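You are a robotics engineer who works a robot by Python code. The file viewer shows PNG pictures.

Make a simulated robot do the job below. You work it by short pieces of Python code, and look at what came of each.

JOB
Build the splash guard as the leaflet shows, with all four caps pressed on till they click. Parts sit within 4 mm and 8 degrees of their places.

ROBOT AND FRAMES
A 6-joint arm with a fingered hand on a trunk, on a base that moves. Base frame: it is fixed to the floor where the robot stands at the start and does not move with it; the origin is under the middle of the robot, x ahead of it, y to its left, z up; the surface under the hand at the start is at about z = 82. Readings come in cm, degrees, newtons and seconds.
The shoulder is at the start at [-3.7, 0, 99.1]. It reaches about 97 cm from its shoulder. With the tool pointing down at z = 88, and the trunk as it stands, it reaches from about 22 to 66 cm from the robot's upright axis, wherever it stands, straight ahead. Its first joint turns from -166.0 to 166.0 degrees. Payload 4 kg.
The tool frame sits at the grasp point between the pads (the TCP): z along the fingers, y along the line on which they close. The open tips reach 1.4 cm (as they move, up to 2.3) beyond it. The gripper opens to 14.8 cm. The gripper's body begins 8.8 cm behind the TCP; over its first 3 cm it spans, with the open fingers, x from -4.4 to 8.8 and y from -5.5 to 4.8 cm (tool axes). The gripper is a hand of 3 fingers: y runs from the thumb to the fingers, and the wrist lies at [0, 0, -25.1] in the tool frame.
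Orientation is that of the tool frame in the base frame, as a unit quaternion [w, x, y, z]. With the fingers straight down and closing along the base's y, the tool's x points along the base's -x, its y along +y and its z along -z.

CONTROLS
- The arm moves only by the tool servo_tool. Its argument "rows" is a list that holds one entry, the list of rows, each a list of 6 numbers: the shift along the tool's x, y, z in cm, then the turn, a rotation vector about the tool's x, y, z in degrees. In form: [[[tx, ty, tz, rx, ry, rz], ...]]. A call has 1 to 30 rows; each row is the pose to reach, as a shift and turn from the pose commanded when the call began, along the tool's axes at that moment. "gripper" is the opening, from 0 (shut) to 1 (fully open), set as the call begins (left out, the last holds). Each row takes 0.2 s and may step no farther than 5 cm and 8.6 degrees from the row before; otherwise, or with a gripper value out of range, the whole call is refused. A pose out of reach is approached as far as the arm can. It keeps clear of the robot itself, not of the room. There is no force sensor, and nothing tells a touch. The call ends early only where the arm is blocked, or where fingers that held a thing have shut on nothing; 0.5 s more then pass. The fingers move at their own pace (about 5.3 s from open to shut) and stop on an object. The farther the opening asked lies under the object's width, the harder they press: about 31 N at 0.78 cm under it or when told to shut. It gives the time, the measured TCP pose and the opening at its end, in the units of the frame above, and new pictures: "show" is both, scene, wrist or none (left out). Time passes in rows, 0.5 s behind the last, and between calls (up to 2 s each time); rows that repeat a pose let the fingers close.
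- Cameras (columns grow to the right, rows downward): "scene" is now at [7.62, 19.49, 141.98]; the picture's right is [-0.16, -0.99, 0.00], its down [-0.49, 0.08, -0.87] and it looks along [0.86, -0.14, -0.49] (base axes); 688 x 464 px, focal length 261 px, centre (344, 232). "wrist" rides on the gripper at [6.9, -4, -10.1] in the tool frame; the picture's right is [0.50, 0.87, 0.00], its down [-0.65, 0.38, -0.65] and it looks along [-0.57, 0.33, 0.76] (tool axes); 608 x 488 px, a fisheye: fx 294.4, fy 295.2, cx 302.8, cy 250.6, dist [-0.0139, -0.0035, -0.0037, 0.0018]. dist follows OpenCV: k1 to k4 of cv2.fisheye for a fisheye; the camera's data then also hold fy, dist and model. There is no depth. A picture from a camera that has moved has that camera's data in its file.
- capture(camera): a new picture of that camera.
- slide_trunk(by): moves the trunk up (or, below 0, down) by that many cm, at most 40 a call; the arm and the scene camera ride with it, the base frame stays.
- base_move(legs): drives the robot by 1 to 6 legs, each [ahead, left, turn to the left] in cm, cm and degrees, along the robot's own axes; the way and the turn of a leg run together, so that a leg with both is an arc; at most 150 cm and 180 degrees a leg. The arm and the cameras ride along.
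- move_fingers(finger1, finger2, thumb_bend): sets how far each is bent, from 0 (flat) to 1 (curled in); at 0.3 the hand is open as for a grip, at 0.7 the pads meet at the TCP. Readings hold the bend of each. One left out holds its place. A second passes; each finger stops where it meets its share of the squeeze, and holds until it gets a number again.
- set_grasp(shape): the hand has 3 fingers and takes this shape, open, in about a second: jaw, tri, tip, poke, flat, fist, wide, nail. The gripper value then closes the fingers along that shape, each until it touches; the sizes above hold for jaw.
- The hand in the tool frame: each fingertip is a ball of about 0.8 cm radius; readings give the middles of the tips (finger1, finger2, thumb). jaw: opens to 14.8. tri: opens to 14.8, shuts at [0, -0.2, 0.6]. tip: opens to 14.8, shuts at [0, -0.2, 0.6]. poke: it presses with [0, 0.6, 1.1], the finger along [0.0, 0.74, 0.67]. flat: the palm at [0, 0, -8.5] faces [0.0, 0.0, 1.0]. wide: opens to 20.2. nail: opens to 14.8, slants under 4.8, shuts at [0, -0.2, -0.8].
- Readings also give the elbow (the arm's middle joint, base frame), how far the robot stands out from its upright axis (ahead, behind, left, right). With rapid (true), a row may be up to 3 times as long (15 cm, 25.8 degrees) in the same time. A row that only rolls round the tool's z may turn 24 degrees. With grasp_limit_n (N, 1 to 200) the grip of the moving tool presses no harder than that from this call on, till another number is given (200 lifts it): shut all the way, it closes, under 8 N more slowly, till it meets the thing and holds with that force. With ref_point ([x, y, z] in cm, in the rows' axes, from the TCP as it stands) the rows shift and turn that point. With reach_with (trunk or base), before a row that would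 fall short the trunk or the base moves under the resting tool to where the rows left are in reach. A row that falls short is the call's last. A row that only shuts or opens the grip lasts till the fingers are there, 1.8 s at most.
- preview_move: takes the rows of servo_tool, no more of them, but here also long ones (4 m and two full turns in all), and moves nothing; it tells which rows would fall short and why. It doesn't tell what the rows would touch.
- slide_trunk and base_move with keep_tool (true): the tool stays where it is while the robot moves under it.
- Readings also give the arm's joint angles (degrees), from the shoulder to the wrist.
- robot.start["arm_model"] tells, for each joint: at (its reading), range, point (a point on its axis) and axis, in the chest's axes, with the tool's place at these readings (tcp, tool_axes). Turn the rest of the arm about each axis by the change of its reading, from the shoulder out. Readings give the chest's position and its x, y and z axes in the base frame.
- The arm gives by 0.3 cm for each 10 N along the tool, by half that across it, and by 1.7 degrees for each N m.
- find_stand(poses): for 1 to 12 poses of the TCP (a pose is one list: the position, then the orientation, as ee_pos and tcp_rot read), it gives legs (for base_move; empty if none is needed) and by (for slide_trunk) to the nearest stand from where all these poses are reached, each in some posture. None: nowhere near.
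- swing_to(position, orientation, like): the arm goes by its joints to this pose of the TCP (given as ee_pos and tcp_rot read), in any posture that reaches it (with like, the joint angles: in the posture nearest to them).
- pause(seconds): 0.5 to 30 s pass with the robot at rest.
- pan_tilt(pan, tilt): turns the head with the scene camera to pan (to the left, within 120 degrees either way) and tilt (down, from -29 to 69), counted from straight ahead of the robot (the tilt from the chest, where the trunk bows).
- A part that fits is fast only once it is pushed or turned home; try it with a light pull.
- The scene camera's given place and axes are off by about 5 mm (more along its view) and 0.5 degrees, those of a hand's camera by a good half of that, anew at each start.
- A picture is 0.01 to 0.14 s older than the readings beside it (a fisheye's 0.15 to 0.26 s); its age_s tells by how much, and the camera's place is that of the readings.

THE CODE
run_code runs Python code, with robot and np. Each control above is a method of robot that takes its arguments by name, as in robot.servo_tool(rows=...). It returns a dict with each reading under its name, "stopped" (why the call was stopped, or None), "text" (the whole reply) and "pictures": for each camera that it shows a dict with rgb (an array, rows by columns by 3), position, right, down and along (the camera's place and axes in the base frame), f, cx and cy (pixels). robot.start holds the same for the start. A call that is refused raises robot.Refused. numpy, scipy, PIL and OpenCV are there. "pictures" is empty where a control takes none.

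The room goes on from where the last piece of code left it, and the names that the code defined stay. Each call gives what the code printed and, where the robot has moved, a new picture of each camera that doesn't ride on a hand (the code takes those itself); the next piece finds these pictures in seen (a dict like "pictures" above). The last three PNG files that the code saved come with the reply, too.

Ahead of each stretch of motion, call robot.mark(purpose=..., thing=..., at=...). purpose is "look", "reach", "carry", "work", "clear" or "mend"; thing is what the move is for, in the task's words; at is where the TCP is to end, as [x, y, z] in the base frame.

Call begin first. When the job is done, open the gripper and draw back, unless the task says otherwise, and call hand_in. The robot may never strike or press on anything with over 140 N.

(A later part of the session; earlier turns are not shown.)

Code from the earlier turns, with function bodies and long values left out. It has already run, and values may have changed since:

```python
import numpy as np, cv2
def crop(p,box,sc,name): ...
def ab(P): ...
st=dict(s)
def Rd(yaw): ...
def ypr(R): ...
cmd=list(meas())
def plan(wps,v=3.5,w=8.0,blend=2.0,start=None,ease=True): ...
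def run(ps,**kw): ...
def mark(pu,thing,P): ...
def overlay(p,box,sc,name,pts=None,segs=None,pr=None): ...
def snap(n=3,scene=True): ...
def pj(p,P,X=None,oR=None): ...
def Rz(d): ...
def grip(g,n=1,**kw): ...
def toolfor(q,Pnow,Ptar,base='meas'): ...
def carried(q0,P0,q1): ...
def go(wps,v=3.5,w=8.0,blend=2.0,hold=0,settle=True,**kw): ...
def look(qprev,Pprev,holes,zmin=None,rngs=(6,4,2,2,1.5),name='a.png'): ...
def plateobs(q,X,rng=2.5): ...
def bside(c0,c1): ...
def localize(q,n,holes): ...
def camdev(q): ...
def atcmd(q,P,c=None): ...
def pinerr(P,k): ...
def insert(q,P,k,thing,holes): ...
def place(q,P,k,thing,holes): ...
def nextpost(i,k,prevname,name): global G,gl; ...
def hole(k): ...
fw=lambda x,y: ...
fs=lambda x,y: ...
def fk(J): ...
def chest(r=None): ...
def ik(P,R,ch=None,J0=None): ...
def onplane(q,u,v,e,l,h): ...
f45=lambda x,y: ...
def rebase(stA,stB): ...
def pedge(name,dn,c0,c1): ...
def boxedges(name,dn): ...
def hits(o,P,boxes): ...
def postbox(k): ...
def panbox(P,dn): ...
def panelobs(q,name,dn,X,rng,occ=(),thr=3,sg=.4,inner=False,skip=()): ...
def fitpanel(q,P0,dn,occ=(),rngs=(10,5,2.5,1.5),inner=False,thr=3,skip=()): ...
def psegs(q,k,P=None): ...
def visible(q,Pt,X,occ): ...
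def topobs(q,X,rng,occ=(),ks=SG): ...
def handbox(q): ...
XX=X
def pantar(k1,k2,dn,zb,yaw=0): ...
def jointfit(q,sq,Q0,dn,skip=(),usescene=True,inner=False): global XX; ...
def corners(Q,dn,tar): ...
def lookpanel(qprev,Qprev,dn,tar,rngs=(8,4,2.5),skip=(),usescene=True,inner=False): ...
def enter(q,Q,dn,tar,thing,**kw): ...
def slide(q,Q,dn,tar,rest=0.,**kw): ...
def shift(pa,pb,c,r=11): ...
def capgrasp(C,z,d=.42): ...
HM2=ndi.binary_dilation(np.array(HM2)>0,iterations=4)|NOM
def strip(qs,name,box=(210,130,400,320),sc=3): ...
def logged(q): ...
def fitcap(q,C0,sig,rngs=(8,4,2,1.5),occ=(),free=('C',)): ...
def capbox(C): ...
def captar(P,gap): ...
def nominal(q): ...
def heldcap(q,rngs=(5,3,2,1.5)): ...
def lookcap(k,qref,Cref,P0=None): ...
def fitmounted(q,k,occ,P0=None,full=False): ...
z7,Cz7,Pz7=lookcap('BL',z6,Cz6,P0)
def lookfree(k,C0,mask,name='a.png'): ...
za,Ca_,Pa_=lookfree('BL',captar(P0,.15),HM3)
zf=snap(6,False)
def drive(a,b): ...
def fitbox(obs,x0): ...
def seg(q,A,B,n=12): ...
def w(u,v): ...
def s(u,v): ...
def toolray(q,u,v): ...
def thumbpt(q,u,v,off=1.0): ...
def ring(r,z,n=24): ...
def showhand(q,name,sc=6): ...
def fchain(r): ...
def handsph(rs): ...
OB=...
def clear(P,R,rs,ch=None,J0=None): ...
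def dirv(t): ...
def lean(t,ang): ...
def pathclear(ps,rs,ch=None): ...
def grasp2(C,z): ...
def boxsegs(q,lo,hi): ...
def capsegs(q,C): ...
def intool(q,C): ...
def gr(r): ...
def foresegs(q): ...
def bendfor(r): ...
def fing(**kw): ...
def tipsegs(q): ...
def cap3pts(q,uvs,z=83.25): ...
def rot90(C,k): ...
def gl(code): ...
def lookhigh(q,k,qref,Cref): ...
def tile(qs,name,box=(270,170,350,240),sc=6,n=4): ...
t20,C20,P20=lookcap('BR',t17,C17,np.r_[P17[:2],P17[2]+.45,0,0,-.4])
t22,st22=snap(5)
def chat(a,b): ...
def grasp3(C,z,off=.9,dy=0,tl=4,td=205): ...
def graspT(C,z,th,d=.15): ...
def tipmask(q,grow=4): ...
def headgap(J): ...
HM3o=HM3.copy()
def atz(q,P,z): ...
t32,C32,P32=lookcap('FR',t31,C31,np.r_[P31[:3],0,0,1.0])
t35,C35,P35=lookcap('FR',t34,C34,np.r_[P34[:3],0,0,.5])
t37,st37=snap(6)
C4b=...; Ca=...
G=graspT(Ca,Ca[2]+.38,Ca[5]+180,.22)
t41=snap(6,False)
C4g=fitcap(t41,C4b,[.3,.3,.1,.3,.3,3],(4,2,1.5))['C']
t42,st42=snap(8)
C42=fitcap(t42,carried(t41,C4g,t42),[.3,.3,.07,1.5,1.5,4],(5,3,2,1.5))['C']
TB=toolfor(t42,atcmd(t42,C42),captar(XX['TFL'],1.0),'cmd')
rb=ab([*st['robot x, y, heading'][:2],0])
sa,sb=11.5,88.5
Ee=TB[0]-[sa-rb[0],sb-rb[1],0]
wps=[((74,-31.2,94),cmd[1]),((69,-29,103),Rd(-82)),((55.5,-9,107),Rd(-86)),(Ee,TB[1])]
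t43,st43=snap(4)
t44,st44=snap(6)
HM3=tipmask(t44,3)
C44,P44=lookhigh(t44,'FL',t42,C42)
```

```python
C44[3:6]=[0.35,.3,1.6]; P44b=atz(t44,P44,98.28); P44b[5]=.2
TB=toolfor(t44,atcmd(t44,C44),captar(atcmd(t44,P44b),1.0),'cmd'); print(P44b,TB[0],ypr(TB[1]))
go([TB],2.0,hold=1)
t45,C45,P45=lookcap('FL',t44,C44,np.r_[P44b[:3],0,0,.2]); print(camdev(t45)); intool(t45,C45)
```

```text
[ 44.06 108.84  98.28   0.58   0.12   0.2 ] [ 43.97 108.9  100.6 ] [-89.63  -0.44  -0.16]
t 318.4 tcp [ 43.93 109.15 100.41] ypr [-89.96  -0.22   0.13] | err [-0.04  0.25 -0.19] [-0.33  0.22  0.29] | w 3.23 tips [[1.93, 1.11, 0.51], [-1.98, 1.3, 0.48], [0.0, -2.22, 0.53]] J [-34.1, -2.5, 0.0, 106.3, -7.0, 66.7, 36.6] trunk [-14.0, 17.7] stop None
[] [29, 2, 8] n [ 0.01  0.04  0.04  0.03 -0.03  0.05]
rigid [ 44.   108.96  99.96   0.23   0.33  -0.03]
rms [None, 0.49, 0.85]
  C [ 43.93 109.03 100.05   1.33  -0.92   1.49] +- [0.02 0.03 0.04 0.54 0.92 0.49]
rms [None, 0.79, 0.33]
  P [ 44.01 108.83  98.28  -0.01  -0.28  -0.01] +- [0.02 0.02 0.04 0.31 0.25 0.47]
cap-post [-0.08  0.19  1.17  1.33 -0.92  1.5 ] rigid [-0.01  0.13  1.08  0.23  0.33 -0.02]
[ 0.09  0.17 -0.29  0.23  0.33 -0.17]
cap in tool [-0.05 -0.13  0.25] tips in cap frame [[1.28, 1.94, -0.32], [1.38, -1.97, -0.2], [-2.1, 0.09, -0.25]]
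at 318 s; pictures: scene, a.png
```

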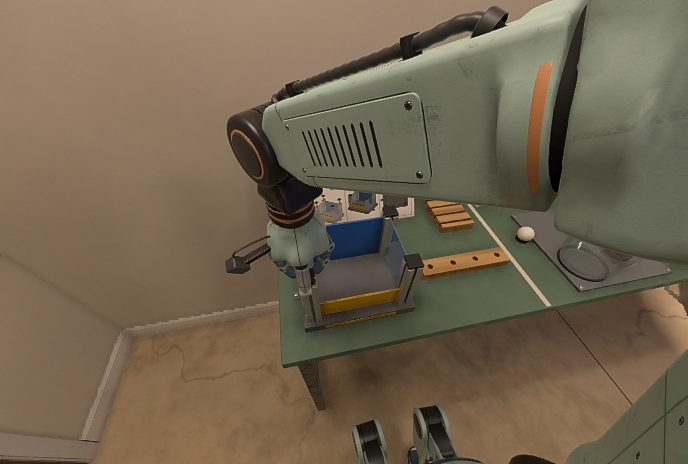

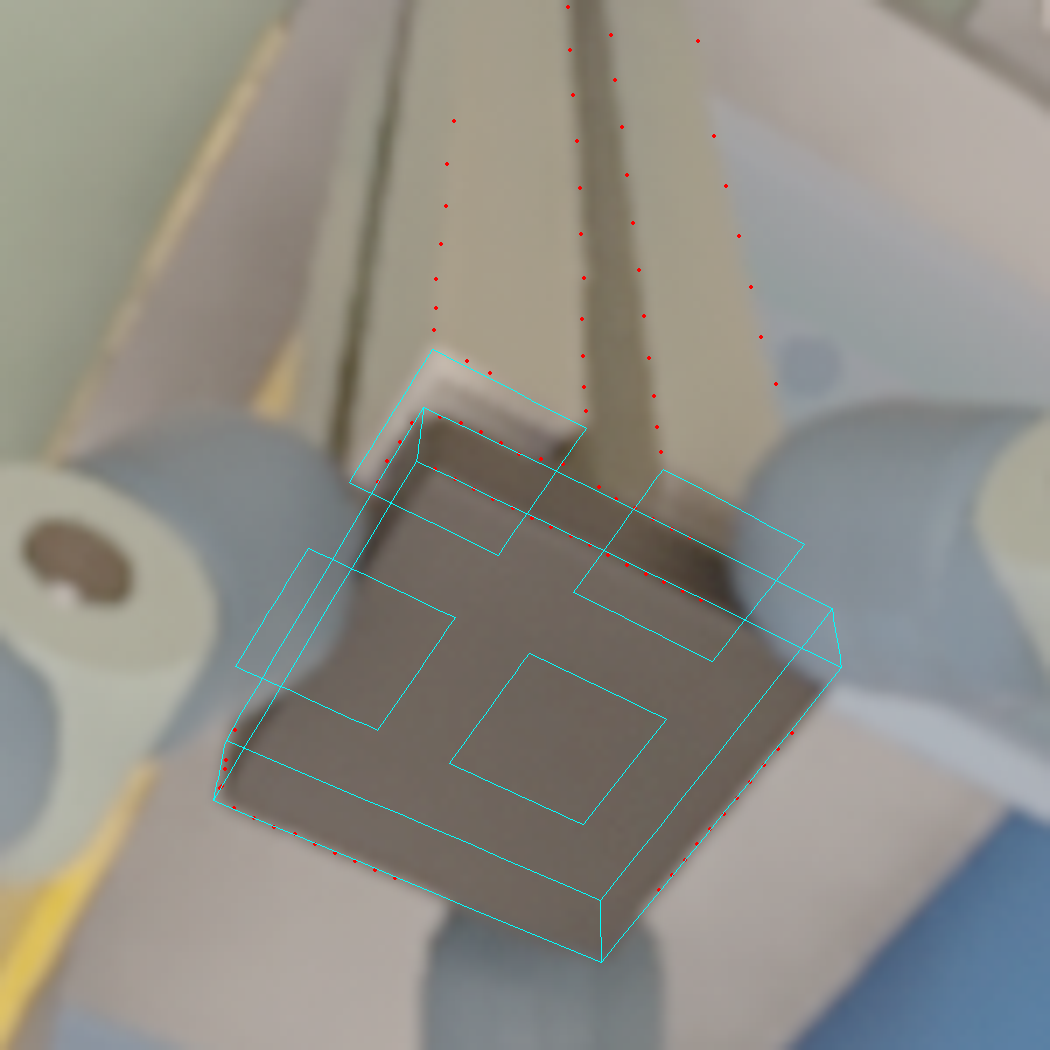

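```python
P1=cmd[0]+[.05,-.13,-.25]; R_=Rz(-.3)@cmd[1]
run([(P1,R_),(P1+[0,0,-.1],R_),(P1+[0,0,-.35],R_),(P1+[0,0,-.65],R_),(P1+[0,0,-.8],R_),(P1+[0,0,-.8],R_)])
t46,C46,P46=lookcap('FL',t44,C44,np.r_[P45[:3],0,0,.1]); print(camdev(t46)); intool(t46,C46)
tile([z7,t32,t45,t46],'b.png',box=(270,130,350,240))
```

```text
t 319.7 tcp [ 44.05 108.98  99.41] ypr [-89.96  -0.06   0.1 ] | err [ 0.03  0.21 -0.14] [-0.03  0.38  0.26] | w 3.23 tips [[1.93, 1.11, 0.51], [-1.98, 1.3, 0.48], [0.0, -2.22, 0.53]] J [-33.8, -2.1, 0.0, 107.3, -7.0, 65.2, 36.4] trunk [-14.0, 17.7] stop None
[] [31, 1, 5] n [-0.    0.07  0.04  0.05 -0.02 -0.04]
rigid [ 44.07 108.82  99.08   0.2    0.44  -0.14]
rms [None, 0.63, 0.58]
  C [ 44.05 108.86  99.13   1.22   1.19   0.74] +- [0.02 0.03 0.04 0.53 0.68 0.39]
rms [None, 0.75, 0.24]
  P [ 44.02 108.88  98.28  -0.06  -0.17  -0.11] +- [0.02 0.02 0.04 0.31 0.25 0.47]
cap-post [ 0.03 -0.02  0.25  1.22  1.19  0.85] rigid [ 0.05 -0.07  0.2   0.2   0.44 -0.03]
[ 0.11  0.16 -0.12  0.21  0.44  0.03]
cap in tool [-0.07 -0.07  0.29] tips in cap frame [[1.21, 1.98, -0.23], [1.36, -1.93, -0.12], [-2.14, 0.09, -0.28]]
at 320 s; pictures: scene, a.png, b.png
```

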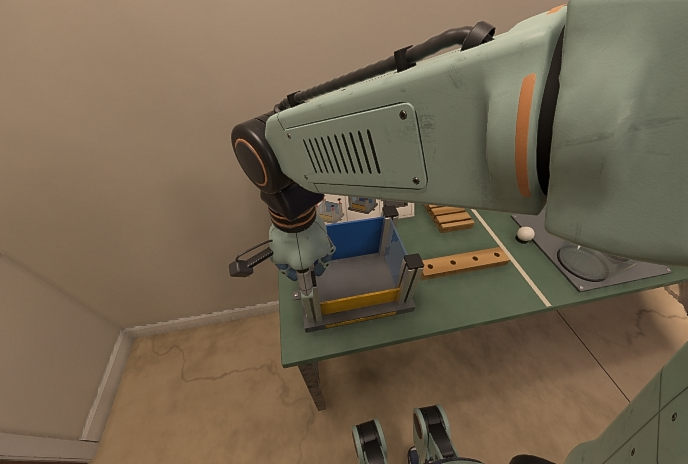

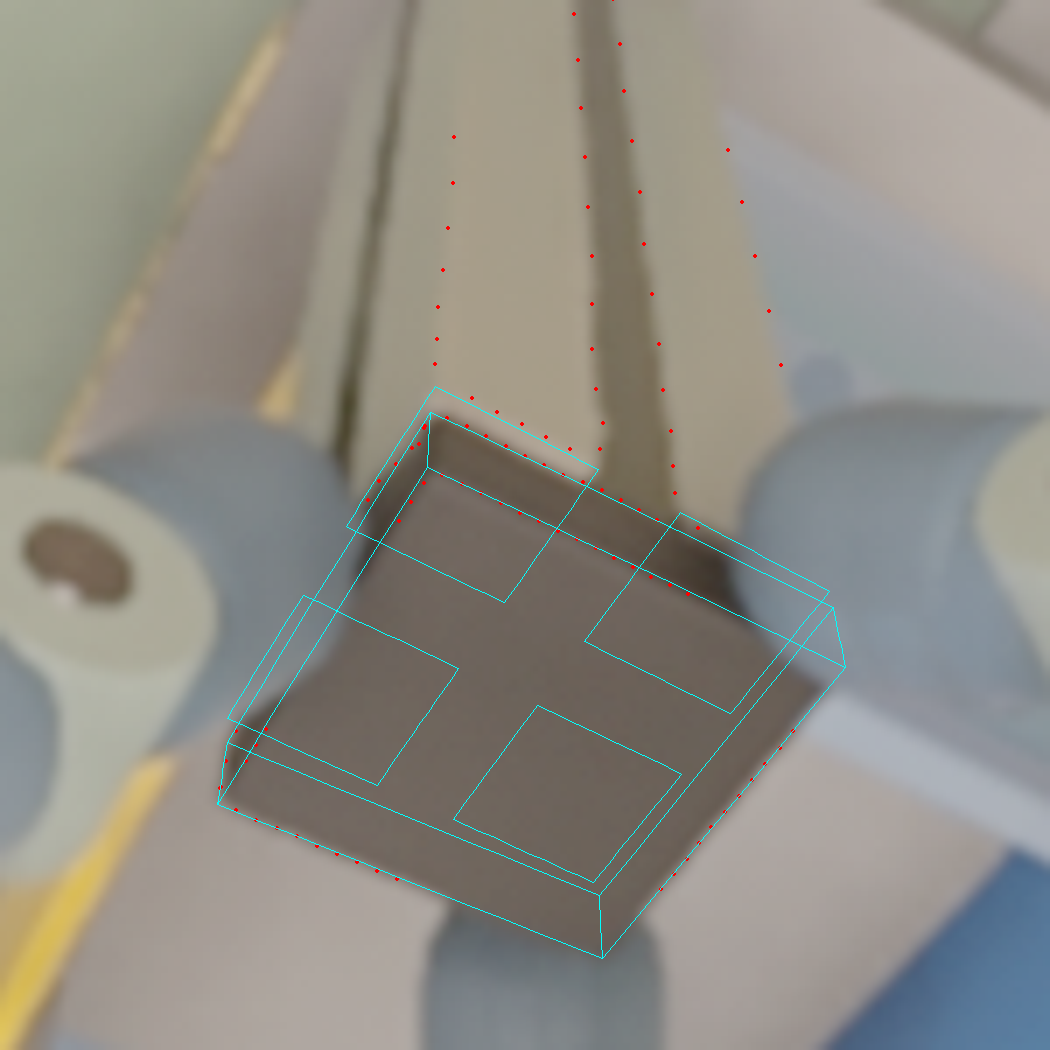

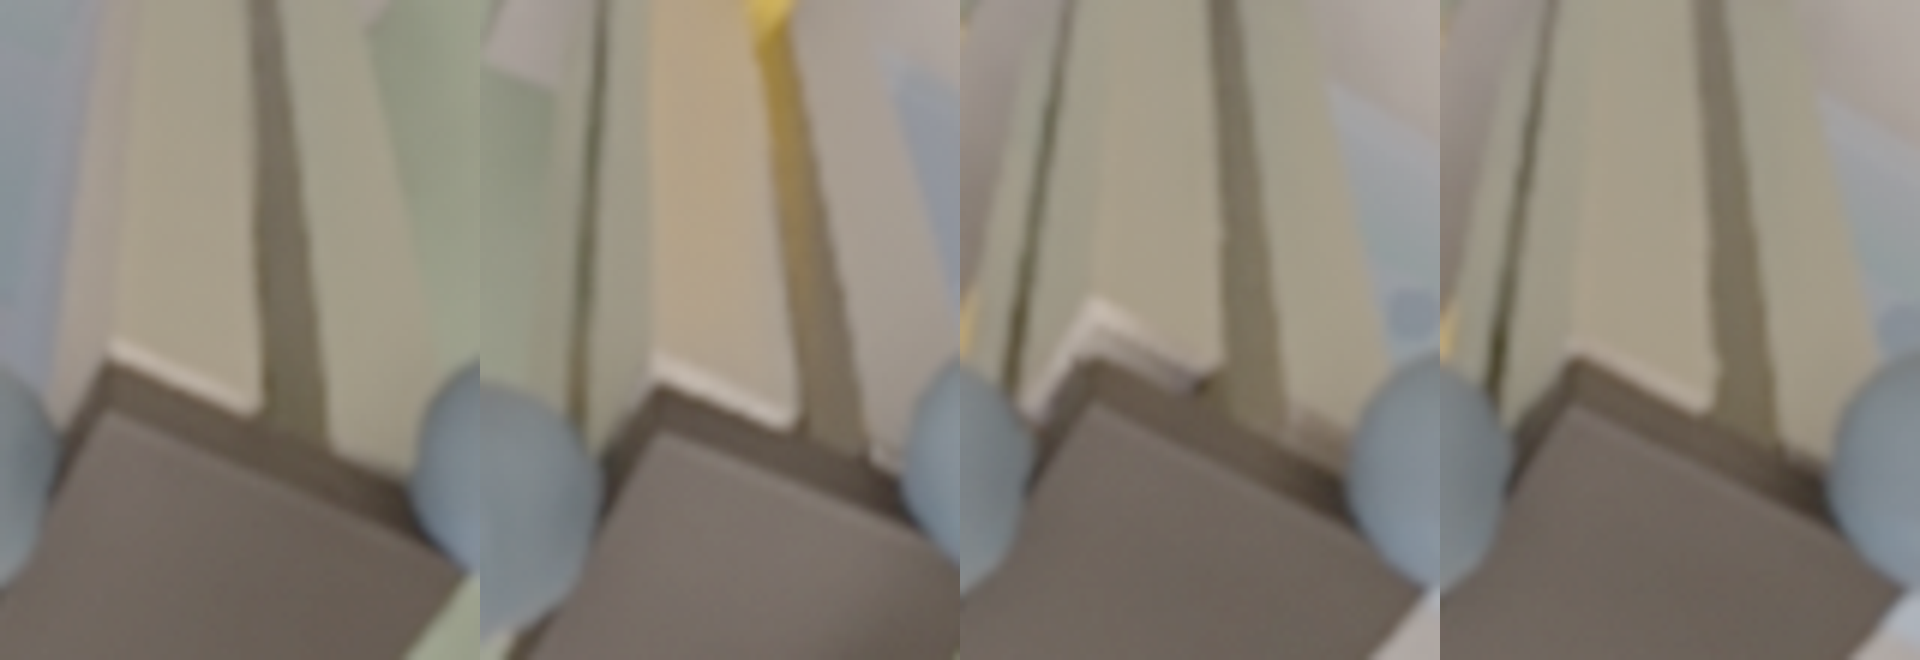

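```python
mark('work','fourth cap',cmd[0]-[0,0,.3])
Tseat=(cmd[0].copy(),cmd[1].copy())
go([(cmd[0]+[0,0,-1.4],None)],.35,hold=2,settle=False,grasp_limit_n=16)
t47=snap(4,False)
go([(Tseat[0]+[0,0,-.2],None)],.7,settle=False)
go([(Tseat[0]+[0,0,.55],None)],.35,hold=1,settle=False,grasp_limit_n=4)
t48,C48,P48=lookcap('FL',t46,C46,np.r_[P46[:2],P46[2]+.55,0,0,.1]); print(camdev(t48)); intool(t48,C48)
tile([t46,t47,t48],'b.png',box=(230,100,390,290),sc=4,n=3)
```

```text
t 321.2 tcp [ 44.1  108.91  98.85] ypr [-89.86  -0.29   0.22] | err [0.09 0.14 0.7 ] [0.06 0.15 0.38] | w 3.56 tips [[1.92, 1.0, 0.4], [-2.09, 1.12, 0.42], [-0.05, -2.02, 0.41]] J [-33.5, -1.9, 0.0, 108.1, -7.0, 63.9, 36.2] trunk [-14.0, 17.7] stop None
t 322.0 tcp [ 44.08 108.87  99.06] ypr [-89.7   -0.06   0.1 ] | err [ 0.06  0.09 -0.29] [0.22 0.38 0.26] | w 3.48 tips [[1.92, 1.0, 0.4], [-2.09, 1.12, 0.42], [-0.05, -2.1, 0.29]] J [-33.6, -2.0, 0.0, 107.7, -6.9, 64.7, 36.3] trunk [-14.0, 17.7] stop None
t 323.4 tcp [ 44.08 108.93  99.72] ypr [-89.86   0.1    0.06] | err [ 0.06  0.16 -0.38] [0.06 0.53 0.23] | w 3.16 tips [[2.06, 1.05, 0.58], [-2.24, 1.17, 0.55], [0.01, -2.21, 0.48]] J [-33.7, -2.3, 0.0, 107.1, -6.9, 65.7, 36.3] trunk [-14.0, 17.7] stop None
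[] [30, 4] n [-0.03  0.03 -0.03  0.03  0.02 -0.01]
rigid [ 44.03 108.82  99.45   1.33   1.18   0.71]
rms [None, 0.51, 0.26]
  C [ 44.03 108.83  99.49   1.41   1.56   0.34] +- [0.02 0.03 0.04 0.49 0.62 0.38]
rms [None, 0.75, 0.45]
  P [ 43.96 108.91  98.82  -0.25  -0.2   -0.38] +- [0.02 0.02 0.04 0.33 0.26 0.5 ]
cap-post [ 0.07 -0.08  0.07  1.41  1.56  0.72] rigid [ 0.06 -0.09  0.03  1.33  1.18  1.09]
[ 0.09  0.11 -0.35  0.31  0.43 -0.  ]
cap in tool [-0.06 -0.07  0.26] tips in cap frame [[1.14, 2.11, -0.34], [1.24, -2.19, -0.21], [-2.13, 0.07, -0.28]]
at 323 s; pictures: scene, a.png, b.png
```

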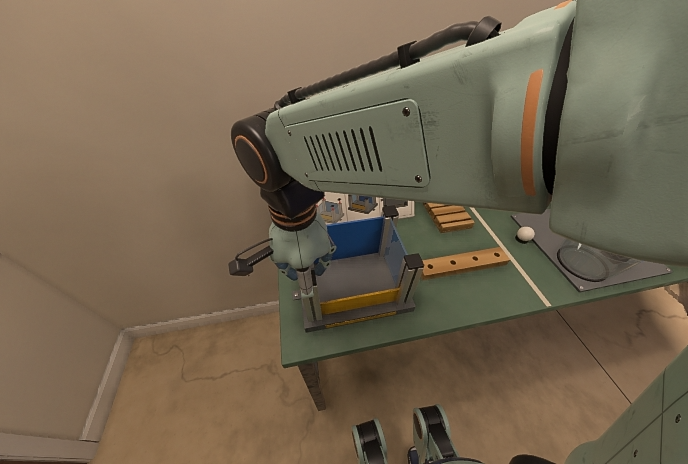

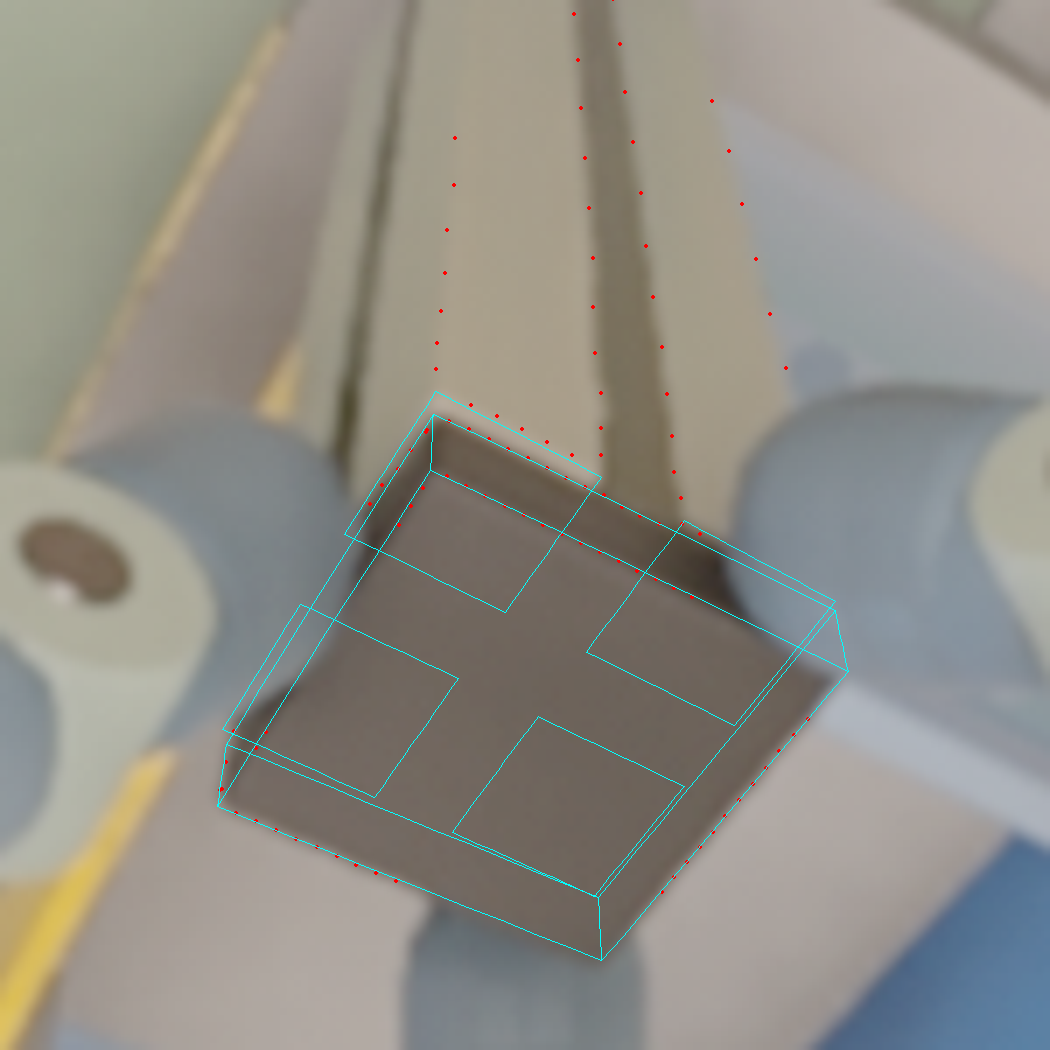

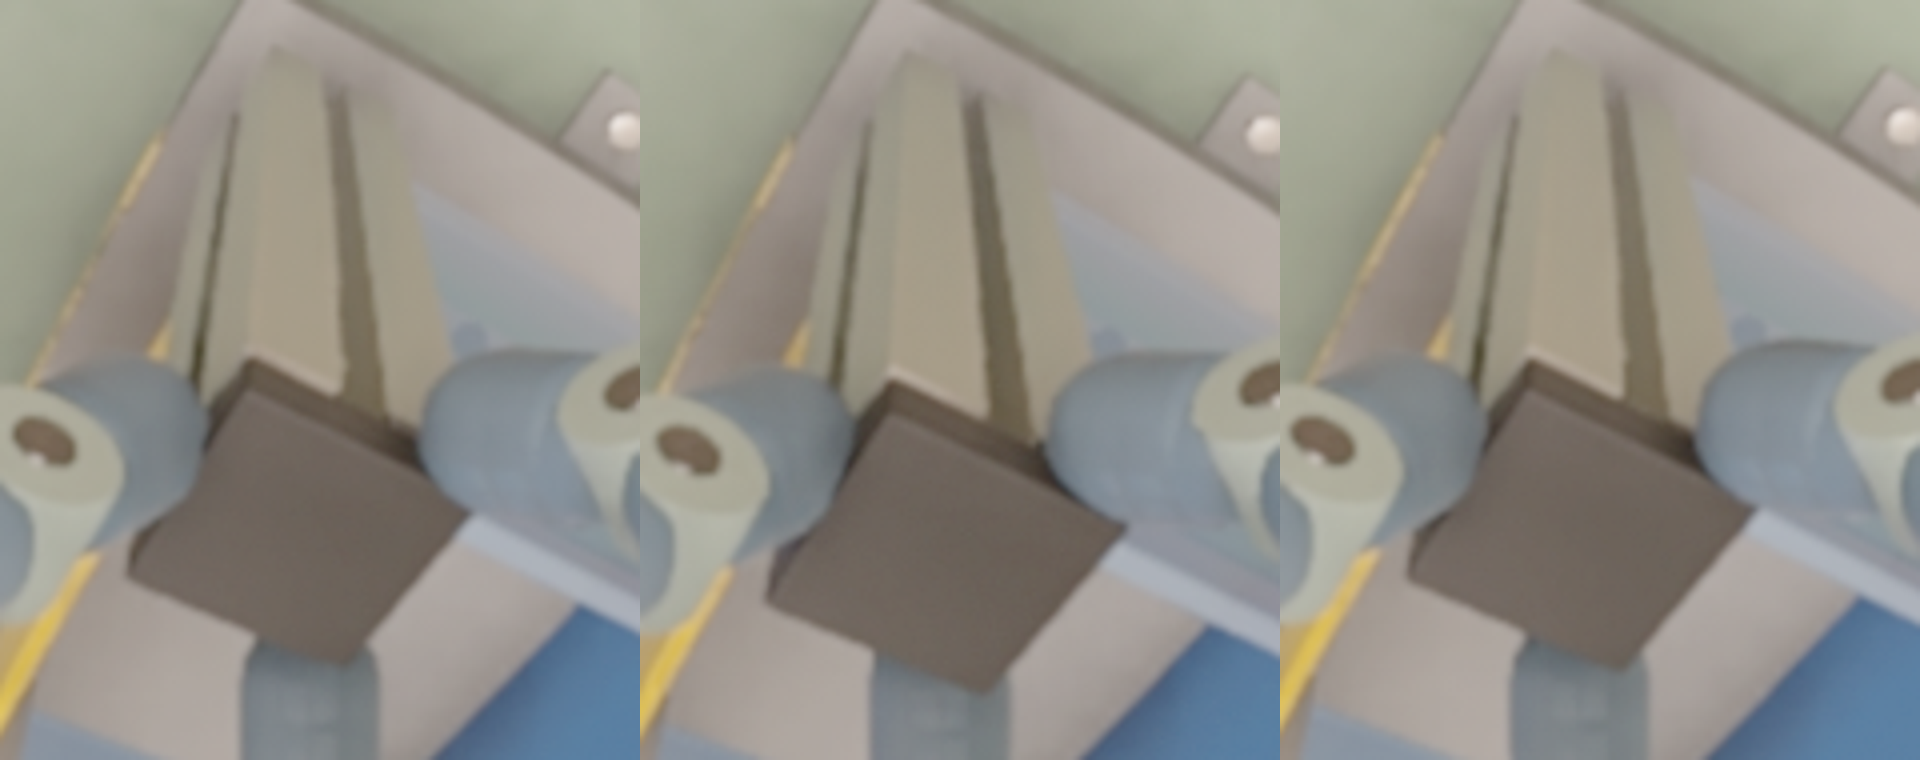

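```python
go([(Tseat[0]+[0,0,-.5],None)],.35,settle=False,grasp_limit_n=8)
mark('clear','fourth cap',np.r_[cmd[0][:2],104])
go([(cmd[0]+[0,0,.3],None)],settle=False,gripper=.37,hold=3)
t49,st49=snap(6)
tile([za,t22,t37,t49,zf,t20,t35,t48],'b.png',box=(255,150,365,275),sc=4.3)
for nm,q,k in (('BL',za,'BL'),('BR',t22,'BR'),('FR',t37,'FR'),('FL',t49,'FL')):
    q['mask']=HM2; P0=XX['T'+k].copy(); C=fitcap(q,captar(P0,.05),[.3,.3,.03,.3,.3,2],(6,3,2,1.5))['C']; P0[:2]=C[:2]; P0[2]=C[2]-.65; P0[5]=C[5]
    P=fitmounted(q,k,[capbox(C)],P0); print(nm,'cap-post',C-captar(P,0))
```

```text
t 324.5 tcp [ 44.11 108.91  99.19] ypr [-89.86  -0.13   0.19] | err [0.09 0.14 0.14] [0.06 0.31 0.35] | w 3.24 tips [[1.97, 0.98, 0.49], [-2.22, 1.12, 0.54], [0.02, -2.1, 0.53]] J [-33.7, -2.1, 0.0, 107.9, -7.0, 64.5, 36.4] trunk [-14.0, 17.7] stop None
t 325.4 tcp [ 43.98 108.94  98.97] ypr [-89.86   0.1    0.06] | err [-0.03  0.17 -0.38] [0.06 0.53 0.23] | w 5.39 tips [[3.05, 1.66, 0.57], [-3.17, 1.72, 0.59], [0.07, -3.48, 0.58]] J [-33.7, -2.0, 0.0, 107.9, -7.0, 64.5, 36.4] trunk [-14.0, 17.7] stop None
rms [None, 0.56, 0.55]
  C [ 58.13 108.79  98.96   0.35   0.09  -1.37] +- [0.01 0.01 0.03 0.33 0.28 0.29]
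rms [None, 0.4, 0.11]
  P [ 58.15 108.83  98.31   0.03   0.    -1.46] +- [0.06 0.06 0.04 0.29 0.24 0.63]
BL cap-post [-0.02 -0.04  0.05  0.35  0.09  0.1 ]
rms [None, 0.33, 0.31]
  C [58.15 88.79 98.95  0.07  0.1  -0.5 ] +- [0.01 0.01 0.02 0.24 0.25 0.25]
rms [None, 1.09, 0.19]
  P [58.13 88.8  98.3   0.01  0.03 -0.82] +- [0.06 0.06 0.04 0.32 0.23 0.69]
BR cap-post [ 0.02 -0.01  0.05  0.07  0.1   0.32]
rms [None, 0.46, 1.17]
  C [44.26 88.58 98.89  0.1   0.34 -0.17] +- [0.01 0.02 0.03 0.25 0.31 0.25]
rms [None, 0.55, 0.33]
  P [44.18 88.69 98.24  0.04 -0.04  0.16] +- [0.05 0.05 0.04 0.29 0.21 0.65]
FR cap-post [ 0.07 -0.11  0.05  0.1   0.34 -0.33]
rms [None, 0.67, 0.66]
  C [ 44.04 108.68  98.98   0.26   0.41   0.57] +- [0.01 0.01 0.02 0.28 0.35 0.28]
rms [None, 0.92, 0.42]
  P [ 44.1  108.6   98.33   0.18  -0.21   0.16] +- [0.07 0.07 0.04 0.33 0.27 0.7 ]
FL cap-post [-0.06  0.08  0.05  0.26  0.41  0.4 ]
at 325 s; pictures: scene, b.png
```

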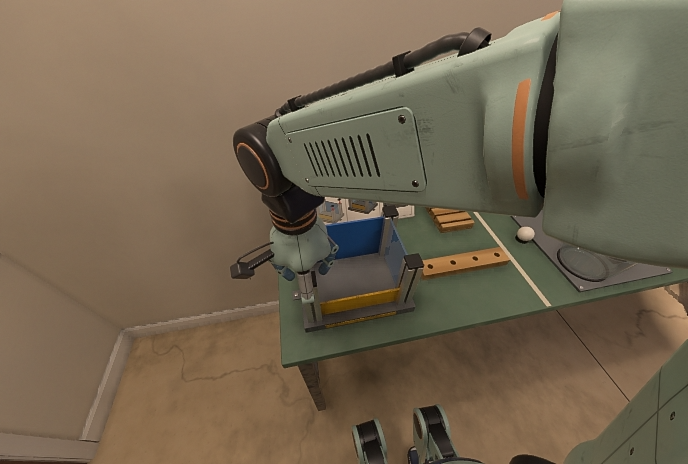

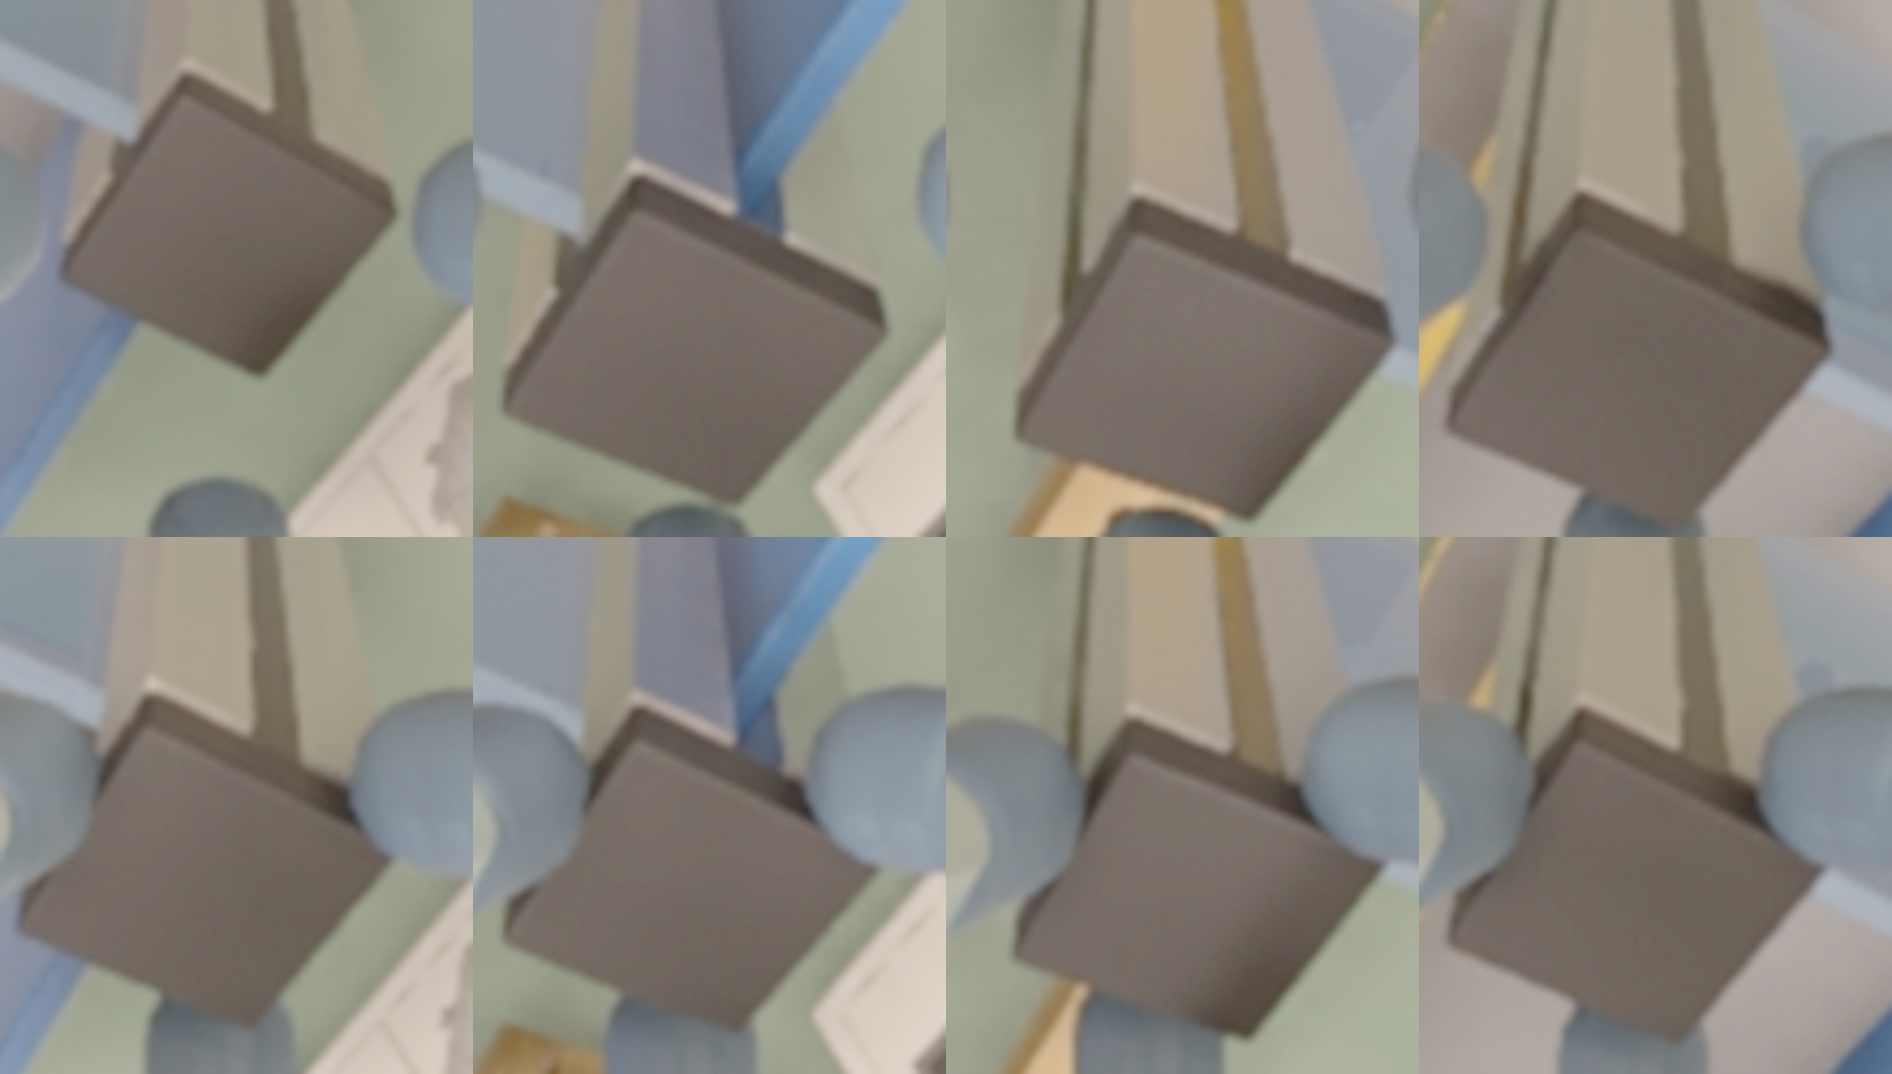

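```python
Pf=np.array([38,84,113.]); mark('clear','splash guard',Pf)
wps=[(cmd[0]+[0,0,3],None),(np.r_[cmd[0][:2]+[-.5,-1.5],108],None),(Pf,Rd(-90))]
print(ik(Pf,Rd(-90)))
go(wps,3.2,8,2.5,hold=1,gripper=1)
t50,st50=snap(10)
c=pj(st50,np.array([51,99,91.]))[0].astype(int); bx=(c[0]-85,c[1]-75,c[0]+85,c[1]+70)
crop(st50,bx,7,'a.png')
sg=[]
for k in('BL','BR','FL','FR'): sg+=capsegs(st50,captar(XX['T'+k],.05))
overlay(st50,bx,7,'b.png',segs=sg)
c=pj(st50,np.array([77,96,92.]))[0].astype(int); crop(st50,(c[0]-85,c[1]-70,c[0]+85,c[1]+50),8,'c.png')
```

```text
(array([ 12., -24.,   0., 106.,   2.,  86., -11.]), 0.0)
t 328.5 tcp [ 37.98  84.15 112.77] ypr [-90.28   0.54   0.23] | err [-0.02  0.15 -0.23] [-0.28  0.54  0.23] | w 14.8 tips [[7.13, 4.09, 0.58], [-7.11, 4.16, 0.59], [-0.03, -8.22, 0.54]] J [11.3, -23.4, 0.0, 106.2, 2.4, 86.3, -10.6] trunk [-14.0, 17.7] stop None
at 329 s; pictures: scene, a.png, b.png, c.png
```

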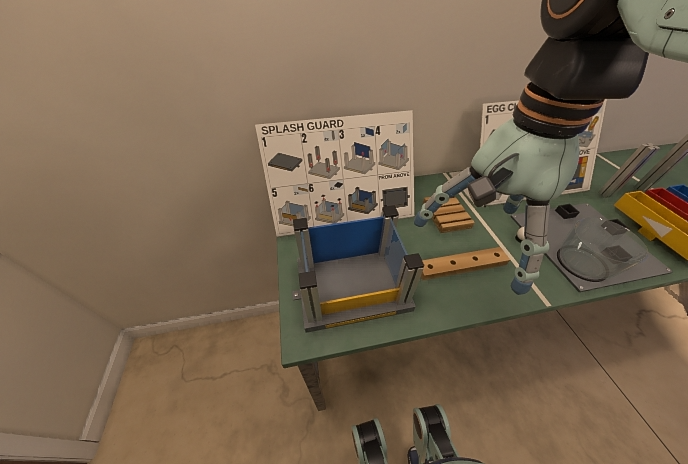

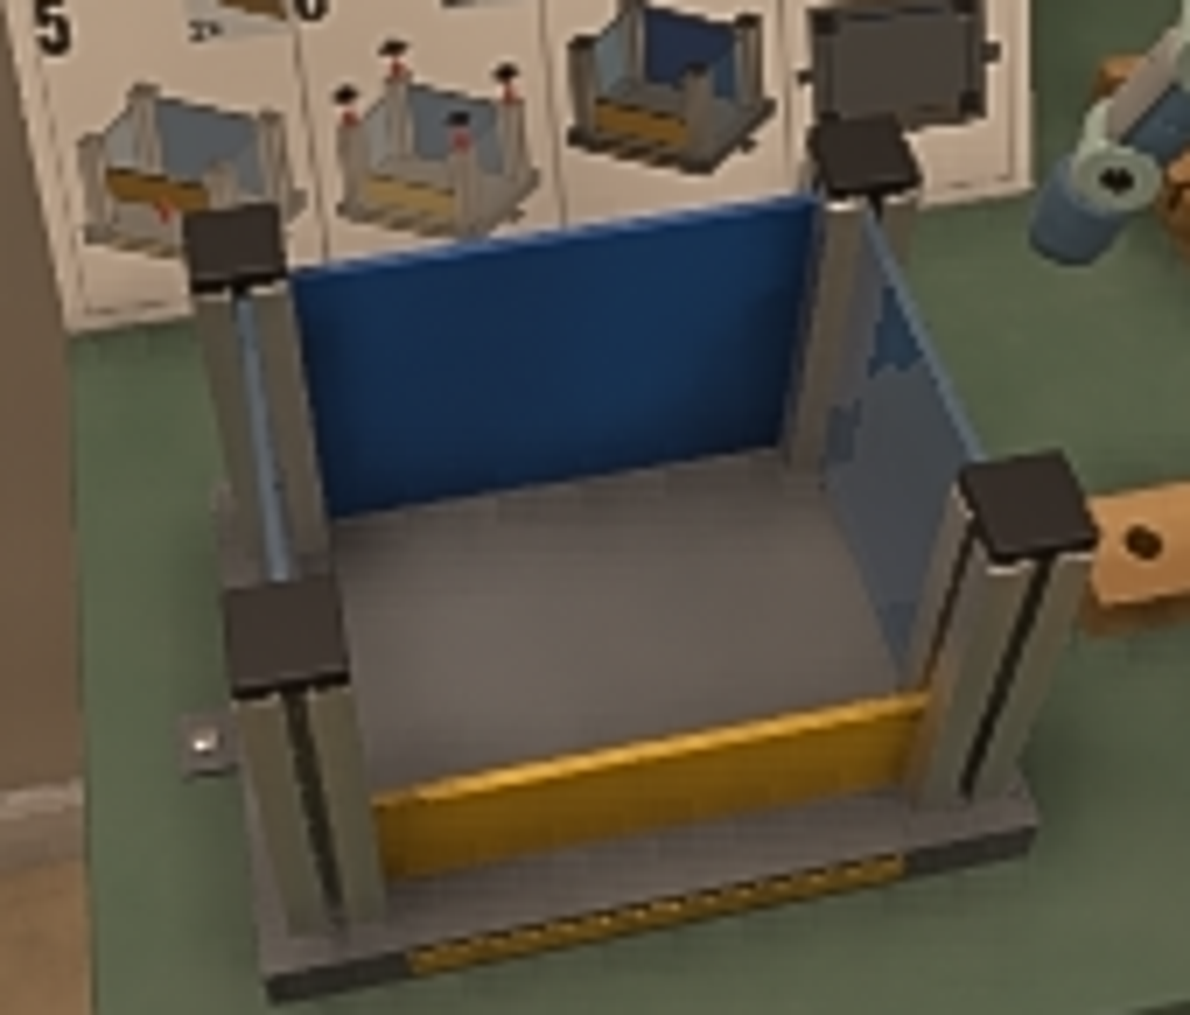

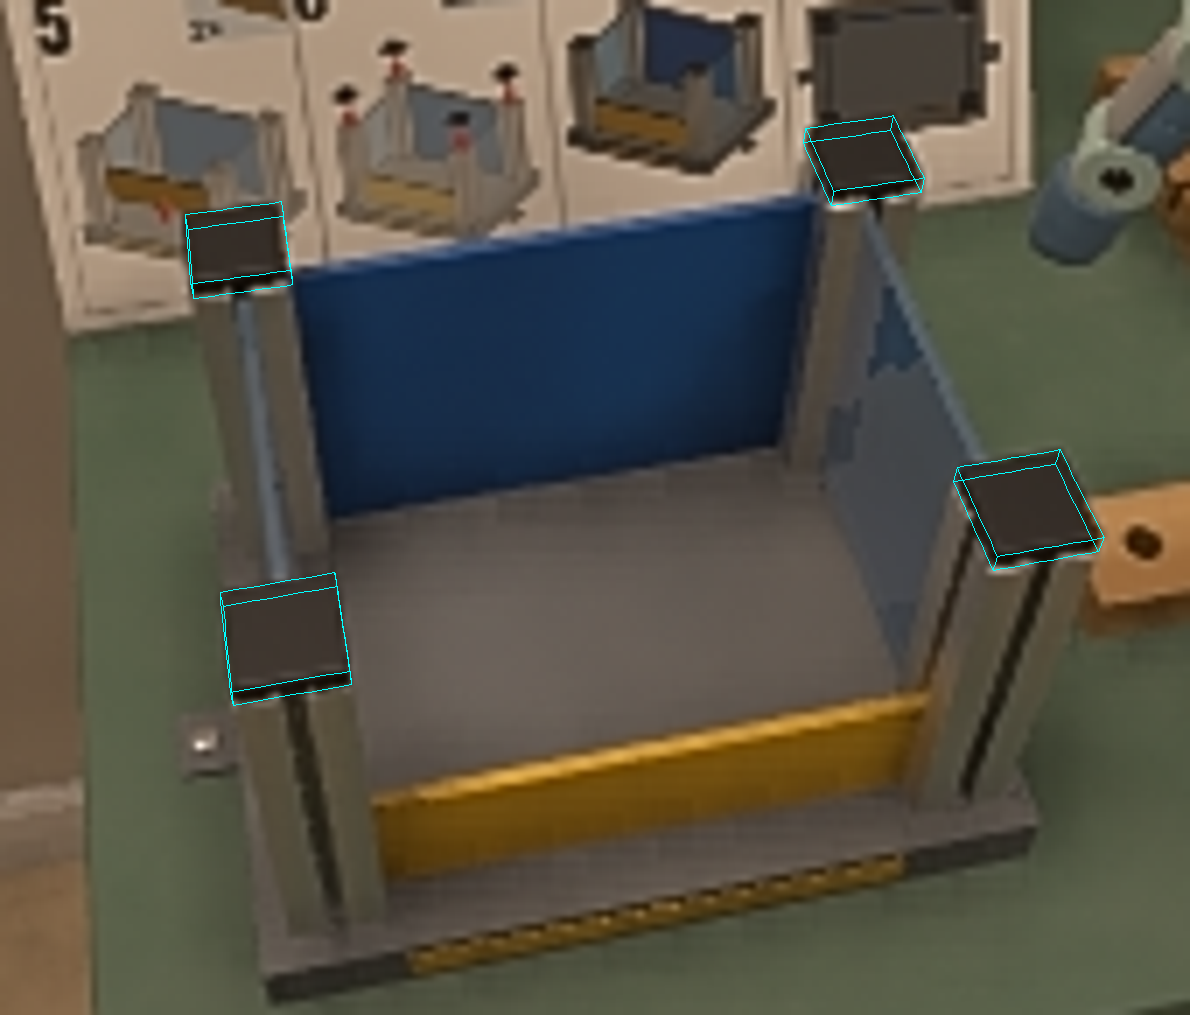

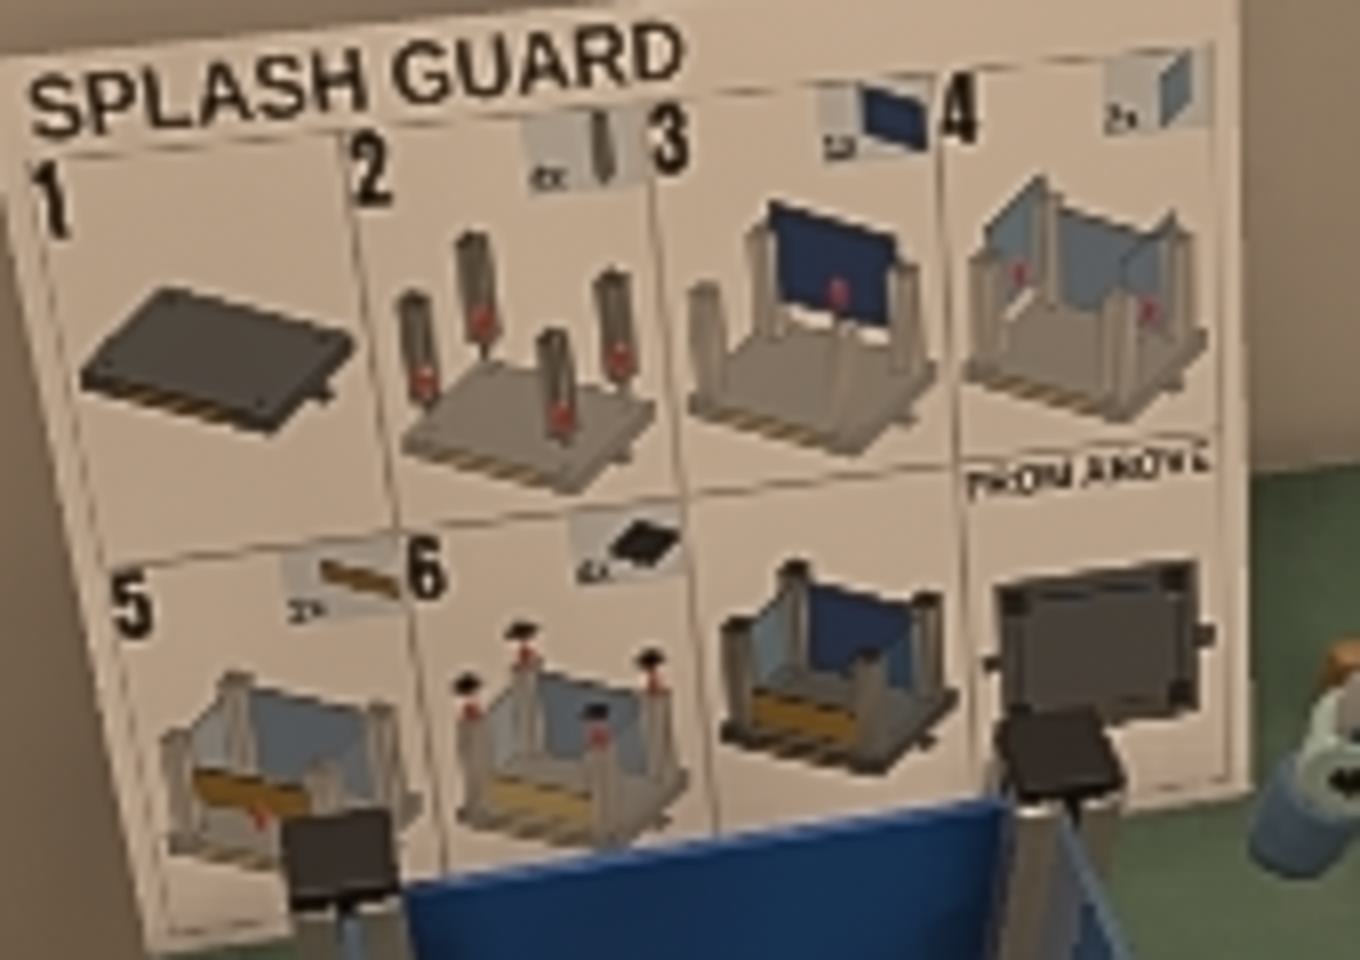

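```python
b0=XX['base']; Rb_=Rz(b0[3]); Wp=lambda a,b,z: b0[:3]+Rb_@[a,b,z]
def psg(q):
    o=[]
    for a0,t,h in((7,.2,13),(-7,.24,4.8)):
        o+=[seg(q,Wp(a0+s_*t,-8.5,h),Wp(a0+s_*t,8.5,h)) for s_ in(-1,1)]+[seg(q,Wp(a0-t,-8.5,0),Wp(a0-t,8.5,0))]
    for b_ in(10,-10): o+=[seg(q,Wp(-5.5,b_+s_*.25,13),Wp(5.5,b_+s_*.25,13)) for s_ in(-1,1)]
    return o
overlay(st50,bx,8,'a.png',segs=psg(st50))
overlay(logged(t49),(230,60,608,400),3,'b.png',segs=psg(t49))
overlay(logged(t37),(230,0,608,400),3,'c.png',segs=psg(t37))
```

```text
at 329 s; pictures: a.png, b.png, c.png
```

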